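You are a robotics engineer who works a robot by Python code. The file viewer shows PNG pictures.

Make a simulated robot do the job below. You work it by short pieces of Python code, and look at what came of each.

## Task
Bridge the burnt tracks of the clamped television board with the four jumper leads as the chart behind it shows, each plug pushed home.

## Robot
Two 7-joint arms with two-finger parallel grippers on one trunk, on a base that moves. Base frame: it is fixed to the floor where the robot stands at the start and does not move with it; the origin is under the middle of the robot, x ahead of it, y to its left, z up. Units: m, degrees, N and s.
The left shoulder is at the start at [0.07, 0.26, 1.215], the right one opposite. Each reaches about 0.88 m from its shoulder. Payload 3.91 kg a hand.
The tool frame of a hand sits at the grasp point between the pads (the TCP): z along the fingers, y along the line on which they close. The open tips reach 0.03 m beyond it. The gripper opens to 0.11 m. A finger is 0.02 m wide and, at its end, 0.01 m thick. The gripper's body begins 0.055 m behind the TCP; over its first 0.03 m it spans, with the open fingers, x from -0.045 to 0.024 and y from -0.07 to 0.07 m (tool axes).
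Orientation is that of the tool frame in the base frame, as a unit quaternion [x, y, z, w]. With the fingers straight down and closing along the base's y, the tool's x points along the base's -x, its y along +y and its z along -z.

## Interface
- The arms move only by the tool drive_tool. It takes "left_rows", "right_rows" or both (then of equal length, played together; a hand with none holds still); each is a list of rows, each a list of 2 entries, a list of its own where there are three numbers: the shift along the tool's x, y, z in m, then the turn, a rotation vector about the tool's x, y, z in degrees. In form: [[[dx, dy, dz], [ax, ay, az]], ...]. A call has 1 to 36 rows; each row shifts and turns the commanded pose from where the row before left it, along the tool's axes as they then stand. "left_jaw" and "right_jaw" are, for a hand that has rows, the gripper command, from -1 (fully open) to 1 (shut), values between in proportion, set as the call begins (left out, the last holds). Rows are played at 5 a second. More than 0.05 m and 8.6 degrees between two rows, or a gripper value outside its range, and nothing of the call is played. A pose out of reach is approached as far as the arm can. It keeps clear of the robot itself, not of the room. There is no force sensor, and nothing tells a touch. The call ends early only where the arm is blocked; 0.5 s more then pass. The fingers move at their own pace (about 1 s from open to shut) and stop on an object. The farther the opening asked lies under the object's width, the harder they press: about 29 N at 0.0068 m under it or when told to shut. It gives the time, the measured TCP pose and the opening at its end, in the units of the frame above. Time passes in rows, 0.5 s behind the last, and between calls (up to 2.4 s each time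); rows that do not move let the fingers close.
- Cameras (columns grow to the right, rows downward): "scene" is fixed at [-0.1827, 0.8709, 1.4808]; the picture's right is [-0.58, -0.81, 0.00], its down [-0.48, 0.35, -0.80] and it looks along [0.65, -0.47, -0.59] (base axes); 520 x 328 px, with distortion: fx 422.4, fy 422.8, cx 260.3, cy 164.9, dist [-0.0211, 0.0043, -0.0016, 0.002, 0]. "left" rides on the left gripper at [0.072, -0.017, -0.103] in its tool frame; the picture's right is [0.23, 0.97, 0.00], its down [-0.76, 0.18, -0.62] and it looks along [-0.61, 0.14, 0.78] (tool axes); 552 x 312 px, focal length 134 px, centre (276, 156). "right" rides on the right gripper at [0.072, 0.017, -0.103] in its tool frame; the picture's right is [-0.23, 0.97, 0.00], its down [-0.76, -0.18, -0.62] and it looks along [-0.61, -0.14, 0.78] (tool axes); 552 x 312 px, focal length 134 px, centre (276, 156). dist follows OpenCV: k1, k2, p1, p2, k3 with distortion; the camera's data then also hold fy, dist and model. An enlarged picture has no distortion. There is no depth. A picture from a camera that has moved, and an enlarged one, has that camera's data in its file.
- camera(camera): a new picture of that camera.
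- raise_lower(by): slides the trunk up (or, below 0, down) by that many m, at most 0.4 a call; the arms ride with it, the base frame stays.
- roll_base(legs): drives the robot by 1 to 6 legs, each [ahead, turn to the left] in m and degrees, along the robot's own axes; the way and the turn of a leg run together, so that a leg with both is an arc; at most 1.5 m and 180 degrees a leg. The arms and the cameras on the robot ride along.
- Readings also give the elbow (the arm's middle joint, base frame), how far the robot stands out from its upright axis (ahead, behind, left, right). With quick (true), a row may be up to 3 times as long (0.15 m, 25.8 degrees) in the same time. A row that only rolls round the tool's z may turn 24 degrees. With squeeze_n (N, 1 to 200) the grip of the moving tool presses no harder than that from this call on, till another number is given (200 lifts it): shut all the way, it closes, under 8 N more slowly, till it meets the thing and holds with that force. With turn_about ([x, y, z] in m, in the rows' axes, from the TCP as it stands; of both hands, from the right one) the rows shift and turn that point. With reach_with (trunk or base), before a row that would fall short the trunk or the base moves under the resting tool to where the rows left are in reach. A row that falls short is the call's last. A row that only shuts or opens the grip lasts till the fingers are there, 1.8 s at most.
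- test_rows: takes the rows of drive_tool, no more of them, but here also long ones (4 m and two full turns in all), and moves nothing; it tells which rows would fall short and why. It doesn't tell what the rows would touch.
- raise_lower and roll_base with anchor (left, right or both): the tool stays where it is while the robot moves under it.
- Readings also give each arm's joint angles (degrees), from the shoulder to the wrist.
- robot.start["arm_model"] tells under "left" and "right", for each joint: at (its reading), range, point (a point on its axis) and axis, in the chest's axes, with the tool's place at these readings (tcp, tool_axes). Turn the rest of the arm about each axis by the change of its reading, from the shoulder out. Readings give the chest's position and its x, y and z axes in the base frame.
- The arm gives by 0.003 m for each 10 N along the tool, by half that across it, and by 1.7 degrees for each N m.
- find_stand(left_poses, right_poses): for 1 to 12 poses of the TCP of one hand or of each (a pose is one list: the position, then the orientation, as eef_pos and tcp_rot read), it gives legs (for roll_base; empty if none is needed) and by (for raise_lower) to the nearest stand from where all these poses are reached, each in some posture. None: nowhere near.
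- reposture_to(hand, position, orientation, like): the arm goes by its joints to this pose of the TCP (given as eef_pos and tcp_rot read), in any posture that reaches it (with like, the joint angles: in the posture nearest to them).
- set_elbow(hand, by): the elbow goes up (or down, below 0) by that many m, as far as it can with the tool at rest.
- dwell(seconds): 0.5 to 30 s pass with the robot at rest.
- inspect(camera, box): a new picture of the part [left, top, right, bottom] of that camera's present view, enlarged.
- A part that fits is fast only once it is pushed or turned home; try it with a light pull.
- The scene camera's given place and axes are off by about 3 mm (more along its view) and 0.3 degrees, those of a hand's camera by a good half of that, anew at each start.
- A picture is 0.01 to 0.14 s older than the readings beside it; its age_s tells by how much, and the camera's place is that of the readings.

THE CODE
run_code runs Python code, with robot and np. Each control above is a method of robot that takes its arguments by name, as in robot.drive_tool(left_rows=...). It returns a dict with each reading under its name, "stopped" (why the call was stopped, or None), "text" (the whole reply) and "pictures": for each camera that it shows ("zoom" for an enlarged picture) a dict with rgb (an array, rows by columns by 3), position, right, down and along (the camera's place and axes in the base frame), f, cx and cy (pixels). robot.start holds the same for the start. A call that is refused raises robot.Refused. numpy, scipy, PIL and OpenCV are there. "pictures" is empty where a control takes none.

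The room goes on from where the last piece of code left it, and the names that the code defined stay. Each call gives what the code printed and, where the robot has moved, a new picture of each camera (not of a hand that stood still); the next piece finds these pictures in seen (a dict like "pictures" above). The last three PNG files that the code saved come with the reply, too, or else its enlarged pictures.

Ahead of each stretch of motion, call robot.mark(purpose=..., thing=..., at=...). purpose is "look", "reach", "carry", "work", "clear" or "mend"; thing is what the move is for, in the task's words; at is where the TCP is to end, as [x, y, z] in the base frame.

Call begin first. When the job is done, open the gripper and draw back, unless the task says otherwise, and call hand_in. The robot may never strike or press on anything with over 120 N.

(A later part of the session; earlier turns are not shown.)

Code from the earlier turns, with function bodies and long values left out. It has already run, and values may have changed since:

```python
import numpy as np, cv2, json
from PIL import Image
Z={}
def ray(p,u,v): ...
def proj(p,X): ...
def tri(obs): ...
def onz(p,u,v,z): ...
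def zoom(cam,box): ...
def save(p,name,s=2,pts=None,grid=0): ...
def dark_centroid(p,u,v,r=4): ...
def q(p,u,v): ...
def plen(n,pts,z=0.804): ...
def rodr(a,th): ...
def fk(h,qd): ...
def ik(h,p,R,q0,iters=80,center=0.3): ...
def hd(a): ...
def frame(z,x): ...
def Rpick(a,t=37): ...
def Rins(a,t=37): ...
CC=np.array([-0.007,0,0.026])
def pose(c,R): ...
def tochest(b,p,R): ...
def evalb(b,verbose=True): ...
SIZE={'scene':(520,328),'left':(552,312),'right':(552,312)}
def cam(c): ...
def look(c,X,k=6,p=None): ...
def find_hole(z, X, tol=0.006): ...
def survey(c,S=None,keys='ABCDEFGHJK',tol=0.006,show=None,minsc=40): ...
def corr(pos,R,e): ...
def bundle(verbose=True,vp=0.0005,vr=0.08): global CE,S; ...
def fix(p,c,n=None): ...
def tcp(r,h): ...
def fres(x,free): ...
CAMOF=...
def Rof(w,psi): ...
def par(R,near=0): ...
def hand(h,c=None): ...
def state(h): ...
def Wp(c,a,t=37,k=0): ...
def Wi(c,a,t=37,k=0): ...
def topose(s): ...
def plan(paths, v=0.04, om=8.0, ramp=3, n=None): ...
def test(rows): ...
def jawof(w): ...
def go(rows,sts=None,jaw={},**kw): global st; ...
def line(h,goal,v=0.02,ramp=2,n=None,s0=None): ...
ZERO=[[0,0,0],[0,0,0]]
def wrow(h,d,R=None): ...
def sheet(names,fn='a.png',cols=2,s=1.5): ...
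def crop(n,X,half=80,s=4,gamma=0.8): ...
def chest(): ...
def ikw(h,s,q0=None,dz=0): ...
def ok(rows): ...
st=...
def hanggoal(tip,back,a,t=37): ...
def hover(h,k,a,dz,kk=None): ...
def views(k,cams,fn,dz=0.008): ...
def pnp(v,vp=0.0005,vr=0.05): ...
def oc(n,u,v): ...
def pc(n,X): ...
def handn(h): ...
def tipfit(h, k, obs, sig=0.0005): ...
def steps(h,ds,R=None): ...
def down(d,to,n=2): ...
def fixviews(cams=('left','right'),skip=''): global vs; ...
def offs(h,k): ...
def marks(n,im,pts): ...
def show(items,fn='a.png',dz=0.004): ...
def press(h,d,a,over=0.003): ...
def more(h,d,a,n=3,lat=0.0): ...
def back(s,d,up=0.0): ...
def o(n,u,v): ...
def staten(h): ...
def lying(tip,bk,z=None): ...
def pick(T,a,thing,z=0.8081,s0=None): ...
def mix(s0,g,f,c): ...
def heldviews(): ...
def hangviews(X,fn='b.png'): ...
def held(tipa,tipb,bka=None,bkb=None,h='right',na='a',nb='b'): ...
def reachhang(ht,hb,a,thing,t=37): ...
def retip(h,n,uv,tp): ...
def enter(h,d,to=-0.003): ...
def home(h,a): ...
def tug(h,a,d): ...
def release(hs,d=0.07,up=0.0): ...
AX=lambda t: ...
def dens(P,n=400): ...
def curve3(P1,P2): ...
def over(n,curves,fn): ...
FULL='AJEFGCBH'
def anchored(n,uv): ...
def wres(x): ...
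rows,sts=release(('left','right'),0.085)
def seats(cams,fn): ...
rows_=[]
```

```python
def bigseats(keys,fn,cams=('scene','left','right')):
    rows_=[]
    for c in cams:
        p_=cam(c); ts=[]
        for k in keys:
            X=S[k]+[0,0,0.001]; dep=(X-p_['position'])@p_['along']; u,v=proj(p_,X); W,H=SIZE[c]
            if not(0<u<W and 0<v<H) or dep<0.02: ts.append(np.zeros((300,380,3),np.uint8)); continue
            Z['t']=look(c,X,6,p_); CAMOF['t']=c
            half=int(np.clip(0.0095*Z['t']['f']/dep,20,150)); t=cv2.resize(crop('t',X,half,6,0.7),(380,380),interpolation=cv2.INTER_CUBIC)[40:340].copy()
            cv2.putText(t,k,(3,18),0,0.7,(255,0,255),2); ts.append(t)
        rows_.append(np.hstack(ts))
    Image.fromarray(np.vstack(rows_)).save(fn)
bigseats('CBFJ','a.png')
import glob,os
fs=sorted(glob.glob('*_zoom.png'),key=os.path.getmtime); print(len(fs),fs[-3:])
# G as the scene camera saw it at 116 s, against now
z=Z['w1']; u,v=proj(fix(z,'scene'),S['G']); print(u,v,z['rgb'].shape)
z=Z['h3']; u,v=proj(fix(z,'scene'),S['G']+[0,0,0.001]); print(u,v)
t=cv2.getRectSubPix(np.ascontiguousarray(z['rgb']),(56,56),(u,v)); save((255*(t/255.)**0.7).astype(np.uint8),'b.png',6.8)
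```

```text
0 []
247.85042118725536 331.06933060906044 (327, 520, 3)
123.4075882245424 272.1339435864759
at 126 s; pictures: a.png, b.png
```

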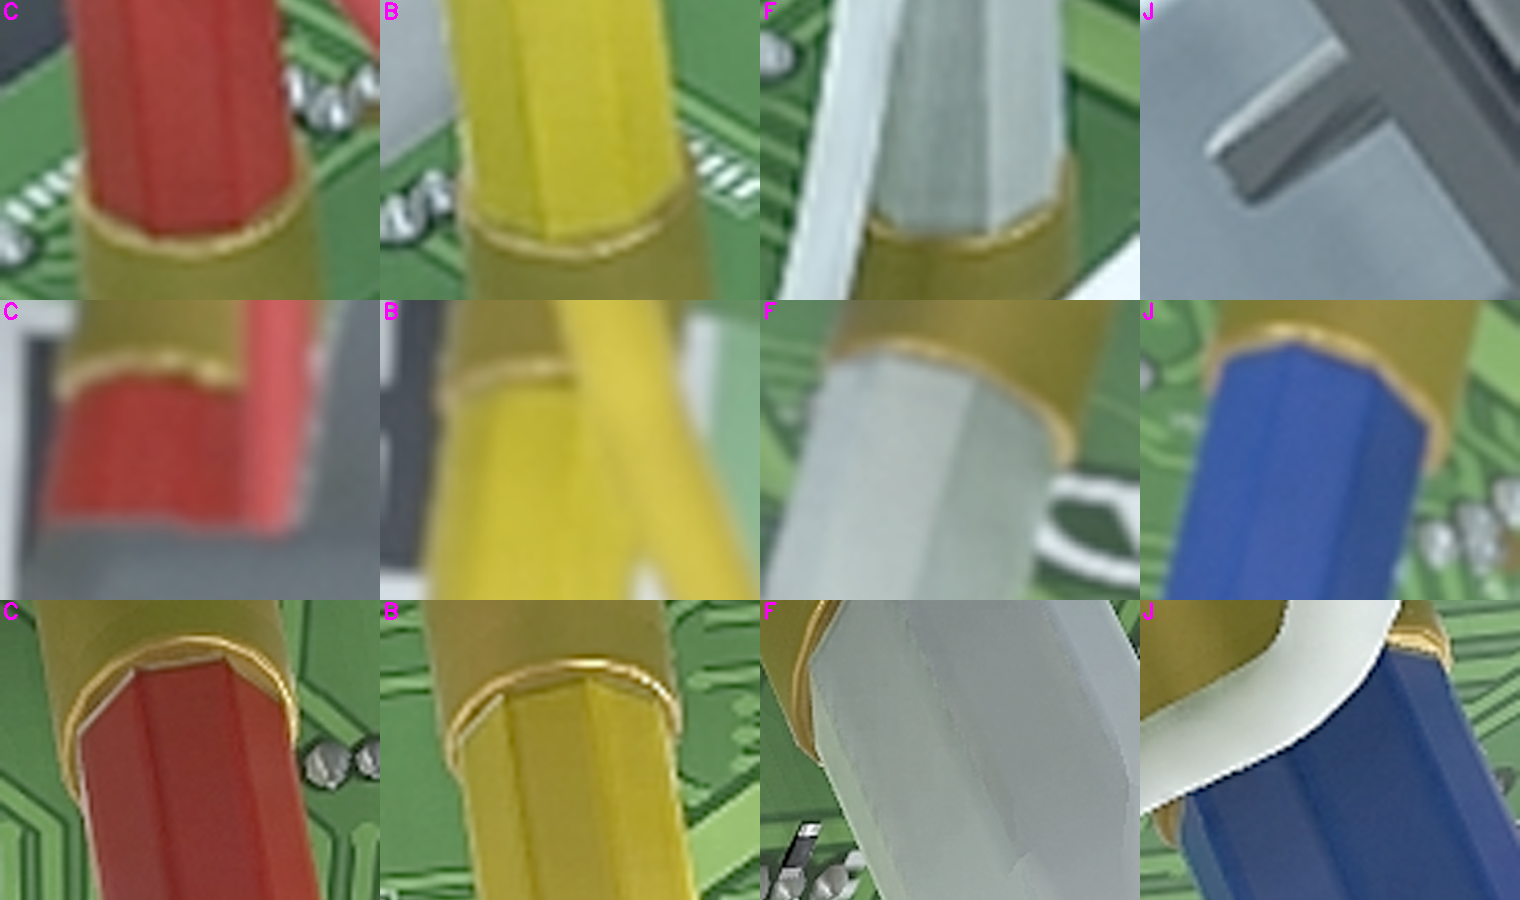

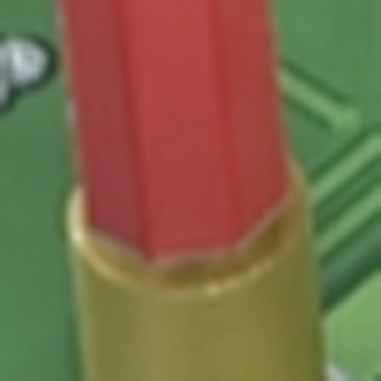

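```python
fixviews(skip=FULL)
sl=staten('left'); g=Wi(S['G']+[0,0,0.0138]+0.0048*hd(0),0,36.5)
m=back(g,0.045); m[3:]=g[3:]
m0=mix(sl,g,0.6,[0.308,0.585,0.948])
rows,sts=plan({'left':([0,0.4,0.68,1],[sl,m0,m,g])},v=0.018,ramp=2)
if ok(rows):
    robot.mark(purpose='mend',thing='red plug in socket G',at=topose(g)[0].tolist())
    go(rows,sts,jaw={'left':jawof(0.028)})
    fixviews(('left',),skip=FULL)
    p,R=handn('left'); Z['e']=look('left',S['G']+[0,0,0.015],6); CAMOF['e']='left'
    im=crop('e',S['G']+[0,0,0.015],150,2.5,0.7)
    ax=[p+R@(CC-0.0048*np.array([-np.cos(np.radians(36.5)),0,np.sin(np.radians(36.5))])+AX(36.5)*d_) for d_ in(-0.018,0,0.0138)]
    print([np.round((a-S['G'])*1e3,1) for a in ax],[pc('e',a) for a in ax])
    Image.fromarray(marks('e',im,ax)).save('a.png')
```

```text
left ['K'] max res 0.0
right [] max res None
10 rows: every row is in reach
t 128.5 stopped None
left [0.3552 0.6045 0.8837] [ 36.5  -0.4 180.4] err [-0.9  0.  -0.4  0.  -0.4  0.4] w 0.0283 q [75.6, 43.0, -87.8, 102.8, -47.5, -14.5, 90.6]
left [] max res None
[array([-0.9,  0.2, 31.4]), array([-0.9,  0. , 13.4]), array([-0.9, -0.1, -0.4])] [array([346.2184, 584.7025]), array([381.879 , 351.5712]), array([407.6815, 182.8876])]
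at 129 s; pictures: scene, left, a.png
```

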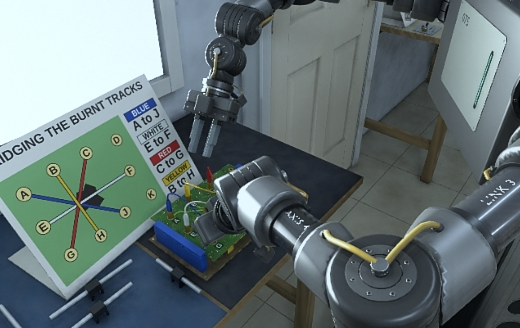

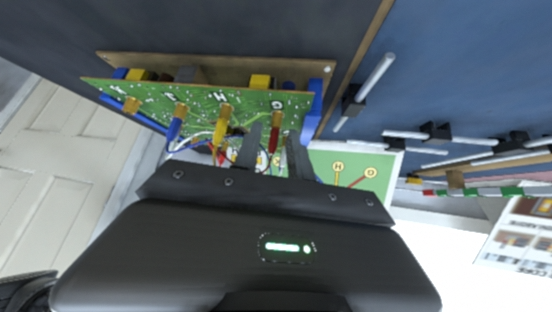

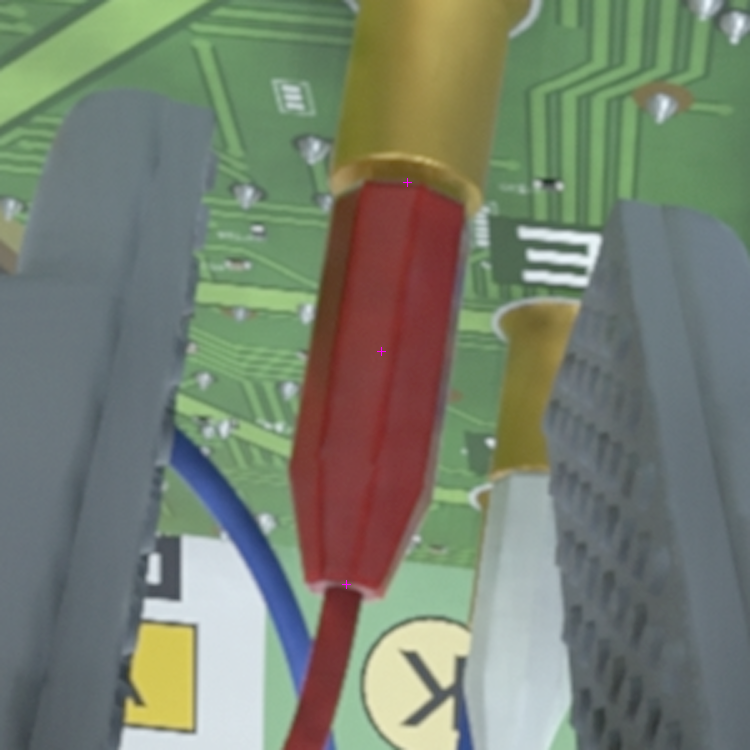

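```python
go({'left':[ZERO]},jaw={'left':1.0})
def gapview(fn):
    ims=[]
    for c,half in(('left',56),('right',40),('scene',28)):
        Z['t']=look(c,S['G'],6); CAMOF['t']=c; ims.append(cv2.resize(crop('t',S['G']+[0,0,0.001],half,6,0.7),(448,448),interpolation=cv2.INTER_CUBIC))
    return np.hstack(ims)
g0=gapview(0)
go({'left':more('left',0.009,0,n=4,lat=0.0014)})
g1=gapview(0); Image.fromarray(np.vstack([g0,g1])).save('a.png')
```

```text
t 129.3 stopped None
left [0.3553 0.6047 0.8835] [ 36.5  -0.3 180.4] err  w 0.0098 q [75.6, 43.0, -87.8, 102.7, -47.4, -14.5, 90.6]
t 130.3 stopped None
left [0.3557 0.6047 0.8816] [ 37.   -0.1 180.3] err  w 0.0097 q [75.0, 43.1, -87.7, 102.5, -46.7, -14.9, 89.8]
at 130 s; pictures: scene, left, a.png
```

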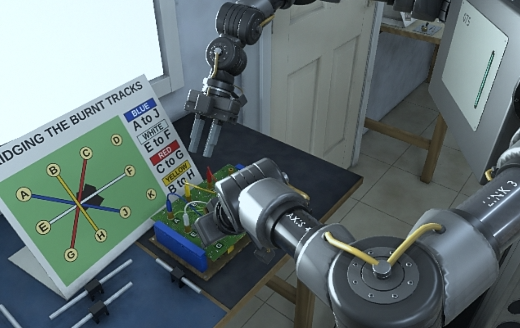

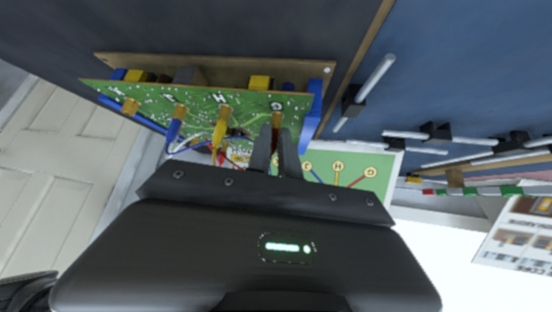

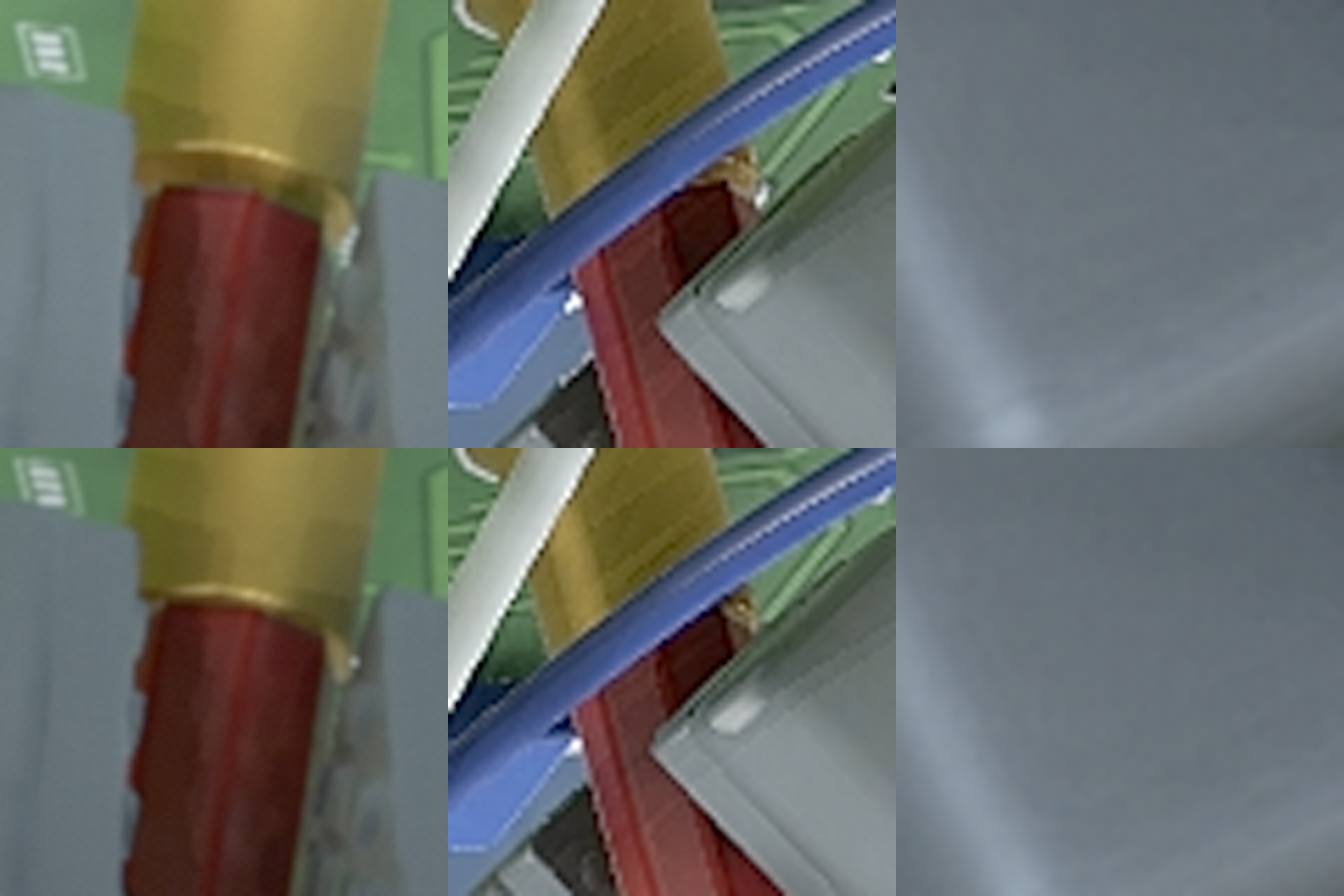

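```python
robot.mark(purpose='work',thing='red plug in socket G, light pull',at=(handn('left')[0]+[0,0,0.001]).tolist())
go({'left':more('left',-0.0086,0,n=3,lat=-0.0014)+[ZERO,ZERO]})
g2=gapview(0); Image.fromarray(np.vstack([g1,g2])[:,:896]).save('a.png')
```

```text
t 131.4 stopped None
left [0.3551 0.6045 0.8813] [ 36.3  -0.3 180.4] err  w 0.0097 q [75.4, 42.9, -87.6, 102.6, -47.7, -14.7, 90.5]
at 131 s; pictures: scene, a.png
```

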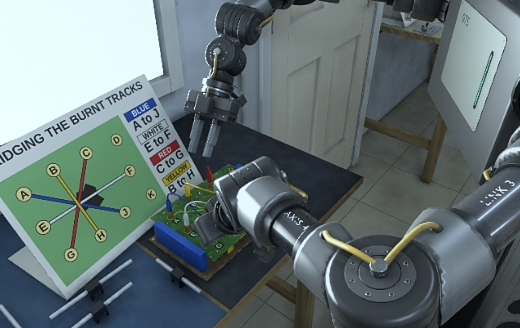

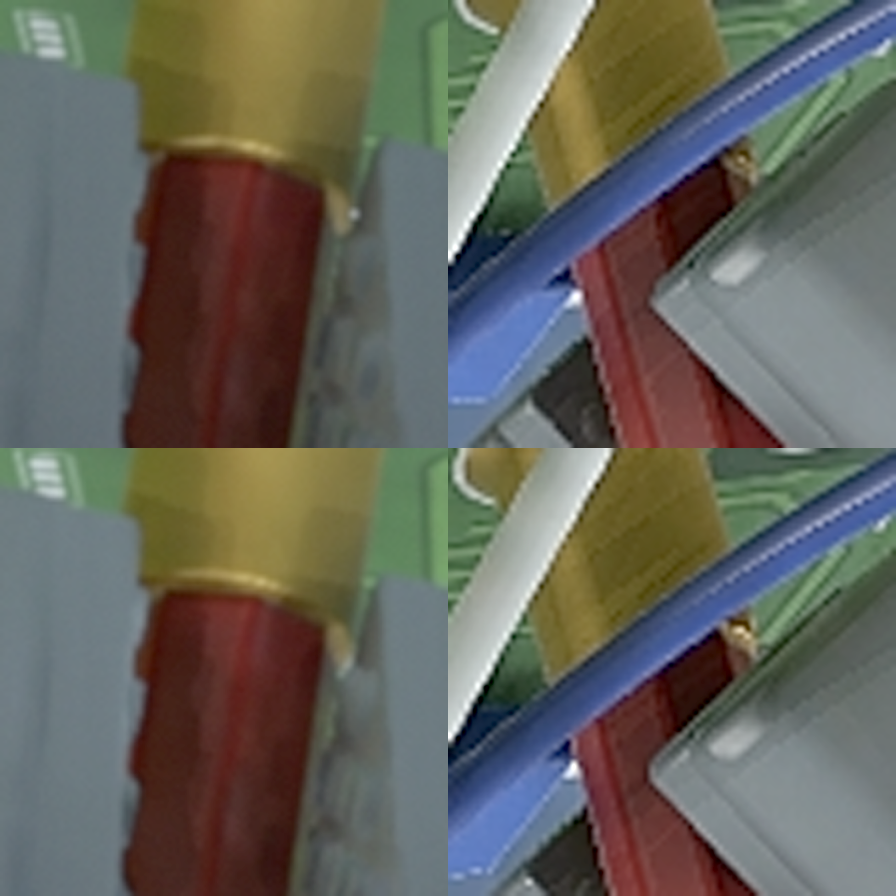

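```python
robot.mark(purpose='clear',thing='red plug in socket G',at=(handn('left')[0]-[0,0,0.001]).tolist())
go({'left':more('left',0.0014,0,n=1)})
go({'left':[ZERO]},jaw={'left':jawof(0.028)})
if st['left_gripper_width']>0.024:
    rows,sts=release(('left',),0.085); rows={h:r[1:] for h,r in rows.items()}
    if ok(rows):
        robot.mark(purpose='clear',thing='red plug in socket G',at=topose(sts['left'][-1])[0].tolist())
        go(rows,sts)
        bigseats('GEHJ','a.png')
```

```text
t 131.8 stopped None
left [0.3551 0.6044 0.8814] [ 36.3  -0.3 180.3] err  w 0.0097 q [75.4, 42.8, -87.6, 102.6, -47.7, -14.7, 90.5]
t 133.4 stopped None
left [0.3536 0.6026 0.8799] [ 36.3  -0.4 180.3] err  w 0.0283 q [75.2, 42.8, -87.6, 102.5, -47.6, -14.8, 90.4]
6 rows: every row is in reach
t 134.8 stopped None
left [0.3058 0.6049 0.949 ] [ 36.3  -0.3 180.3] err [ 2.5  1.9  0.6  0.   0.1 -0. ] w 0.0283 q [81.4, 51.1, -83.9, 113.3, -55.4, -11.1, 97.2]
at 135 s; pictures: scene, left, a.png
```

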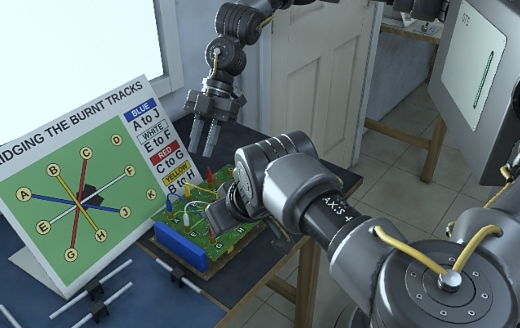

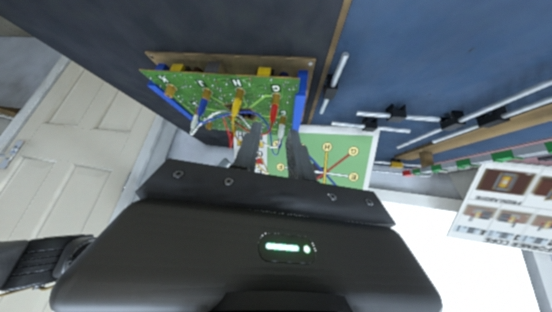

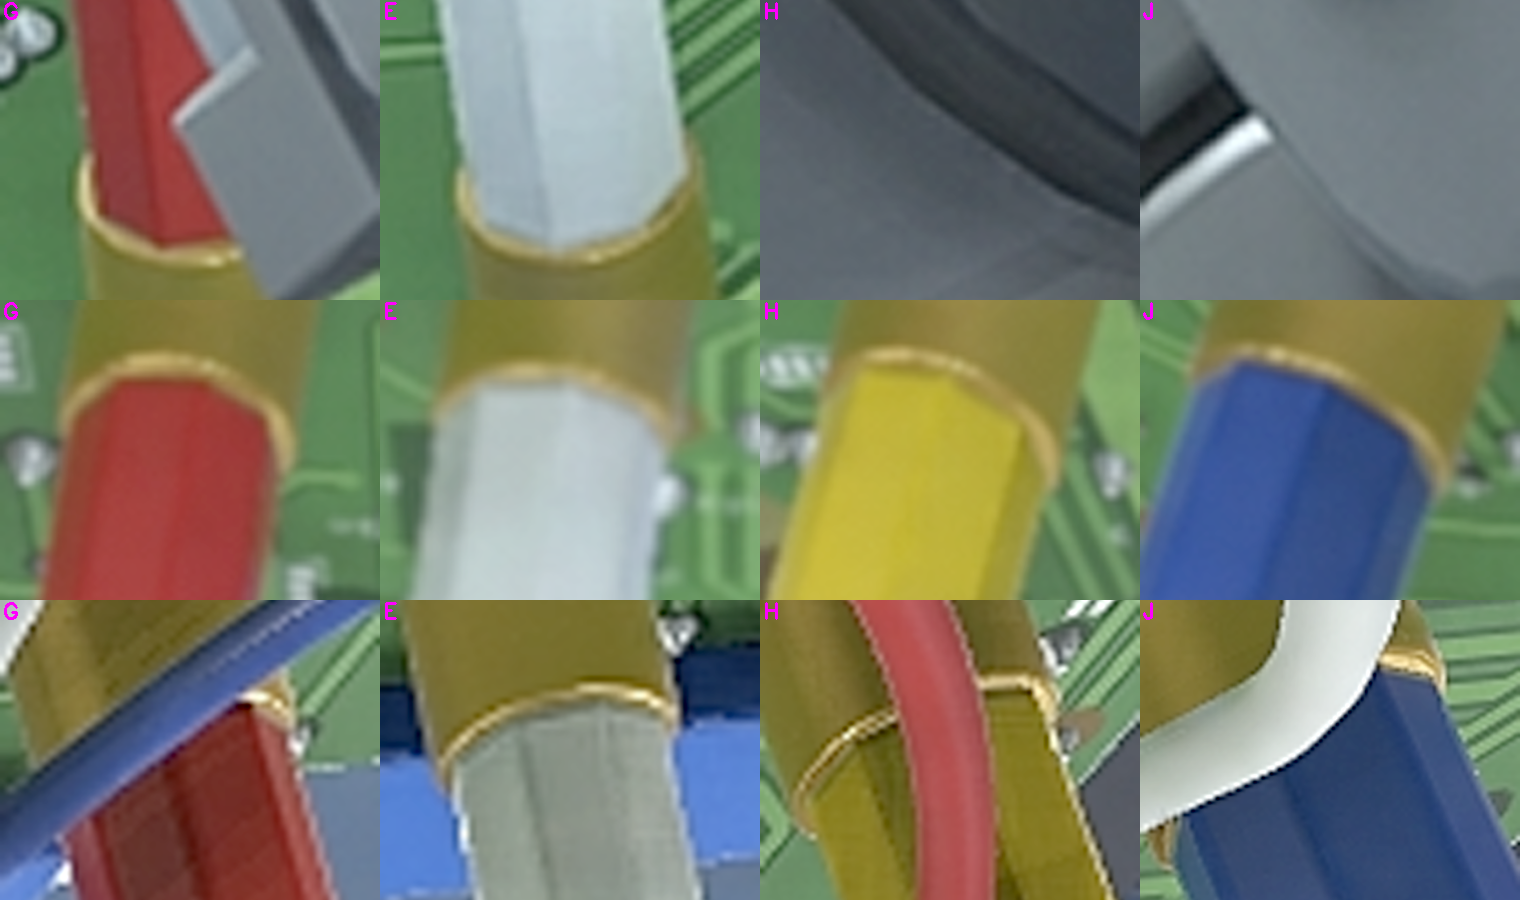

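```python
sl,sr=state('left'),state('right')
gl=sl.copy(); gl[:3]=[0.235,0.60,1.06]; gr=sr.copy(); gr[:3]=[0.52,0.41,1.08]; gr[3:5]=37*hd(108)[:2]; gr[5]=-72
rows,sts=plan({'left':([0,1],[sl,gl]),'right':([0,1],[sr,gr])},v=0.03,ramp=2)
if ok(rows):
    robot.mark(purpose='clear',thing='television board',at=topose(gr)[0].tolist())
    go(rows,sts,jaw={'left':-1.0,'right':-1.0})
    seats(('scene','left','right'),'a.png')
    Z['a']=look('right',[0.43,0.54,0.89],2.2); Z['b']=look('scene',[0.44,0.55,0.9],3.2); Z['c']=look('left',[0.43,0.54,0.89],4); sheet('abc','b.png',s=1.4)
```

```text
9 rows: every row is in reach
t 137.1 stopped None
left [0.234  0.5992 1.0595] [ 36.4  -0.6 180.1] err [-1.  -0.8 -0.5  0.1 -0.3 -0.2] w 0.1101 q [96.1, 61.7, -79.7, 124.6, -65.9, 2.5, 106.8]
right [0.5215 0.4083 1.0785] [-11.6  35.1 -72.1] err [ 1.5 -1.7 -1.5 -0.2 -0.1 -0.1] w 0.1097 q [110.5, 37.4, -100.7, 115.5, -50.0, 1.3, 114.7]
at 137 s; pictures: scene, right, left, a.png, b.png
```

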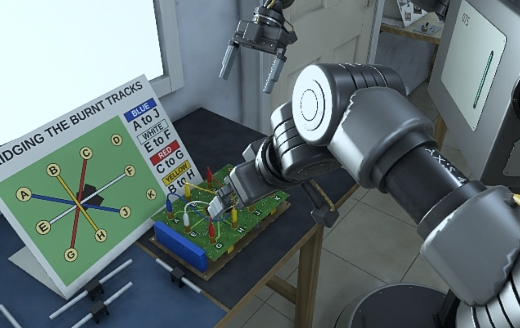

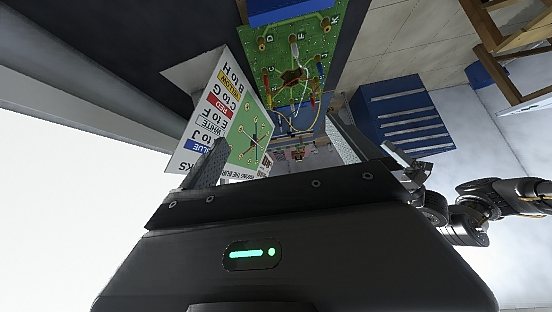

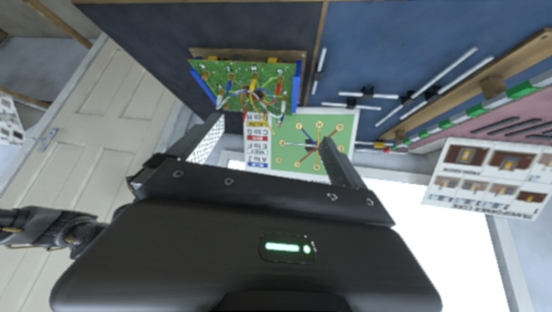

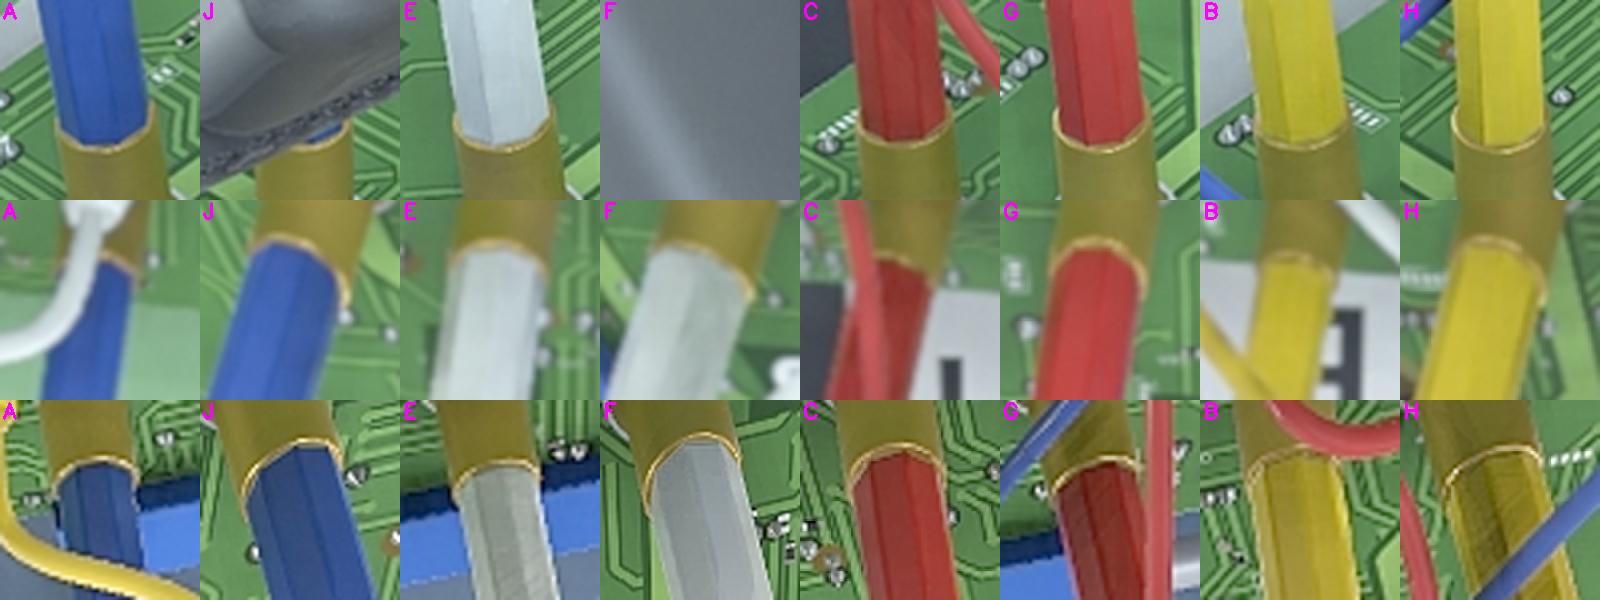

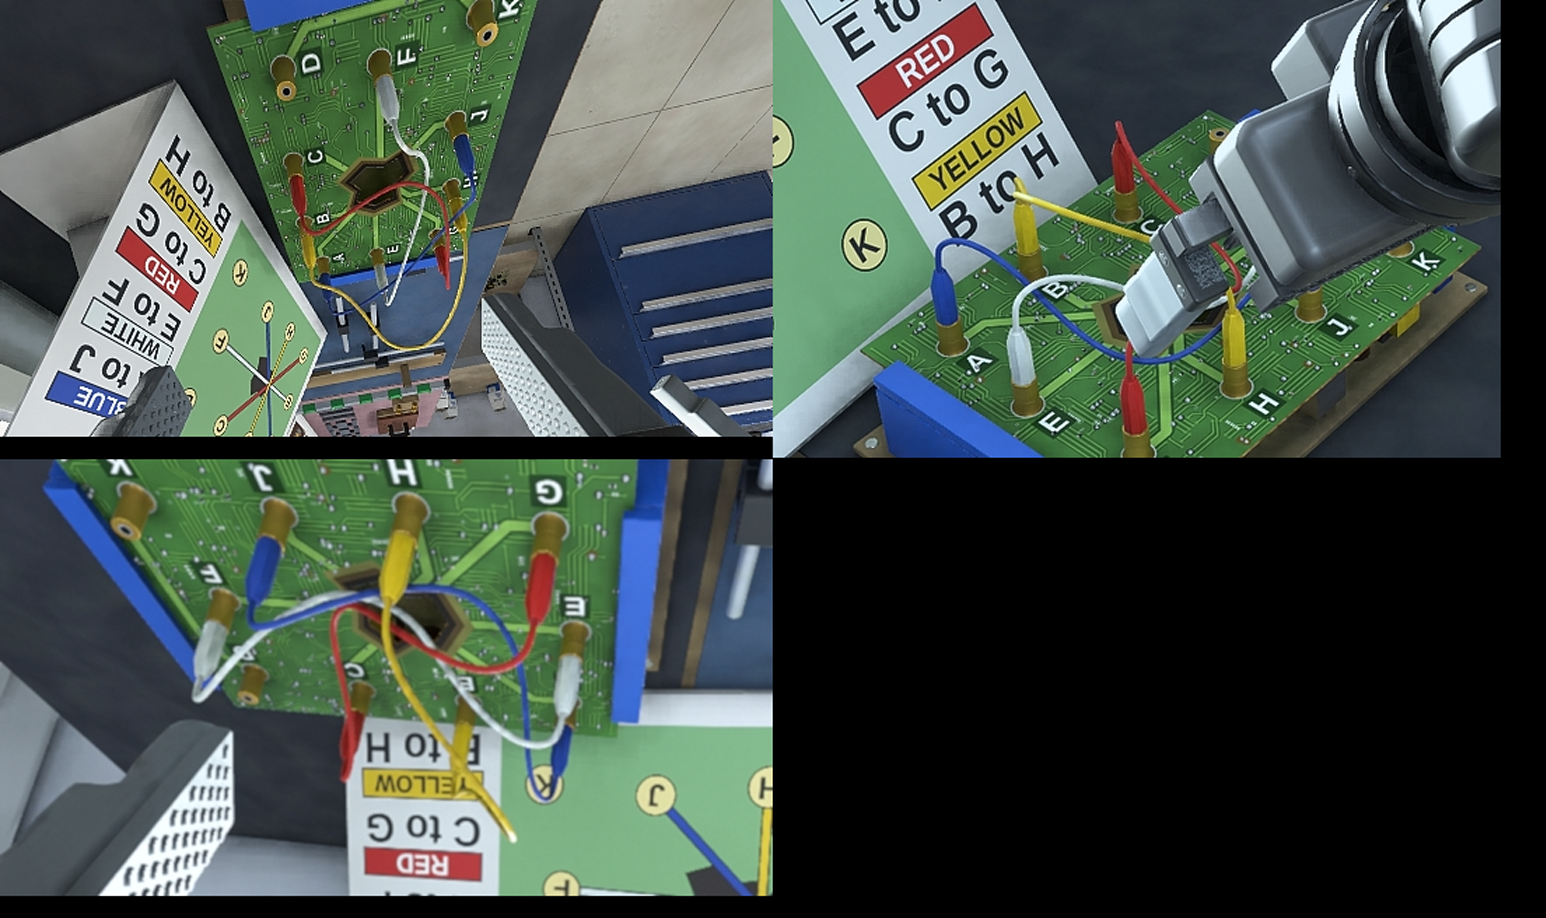

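Request:
hand_in()

```text
Handed in.
```

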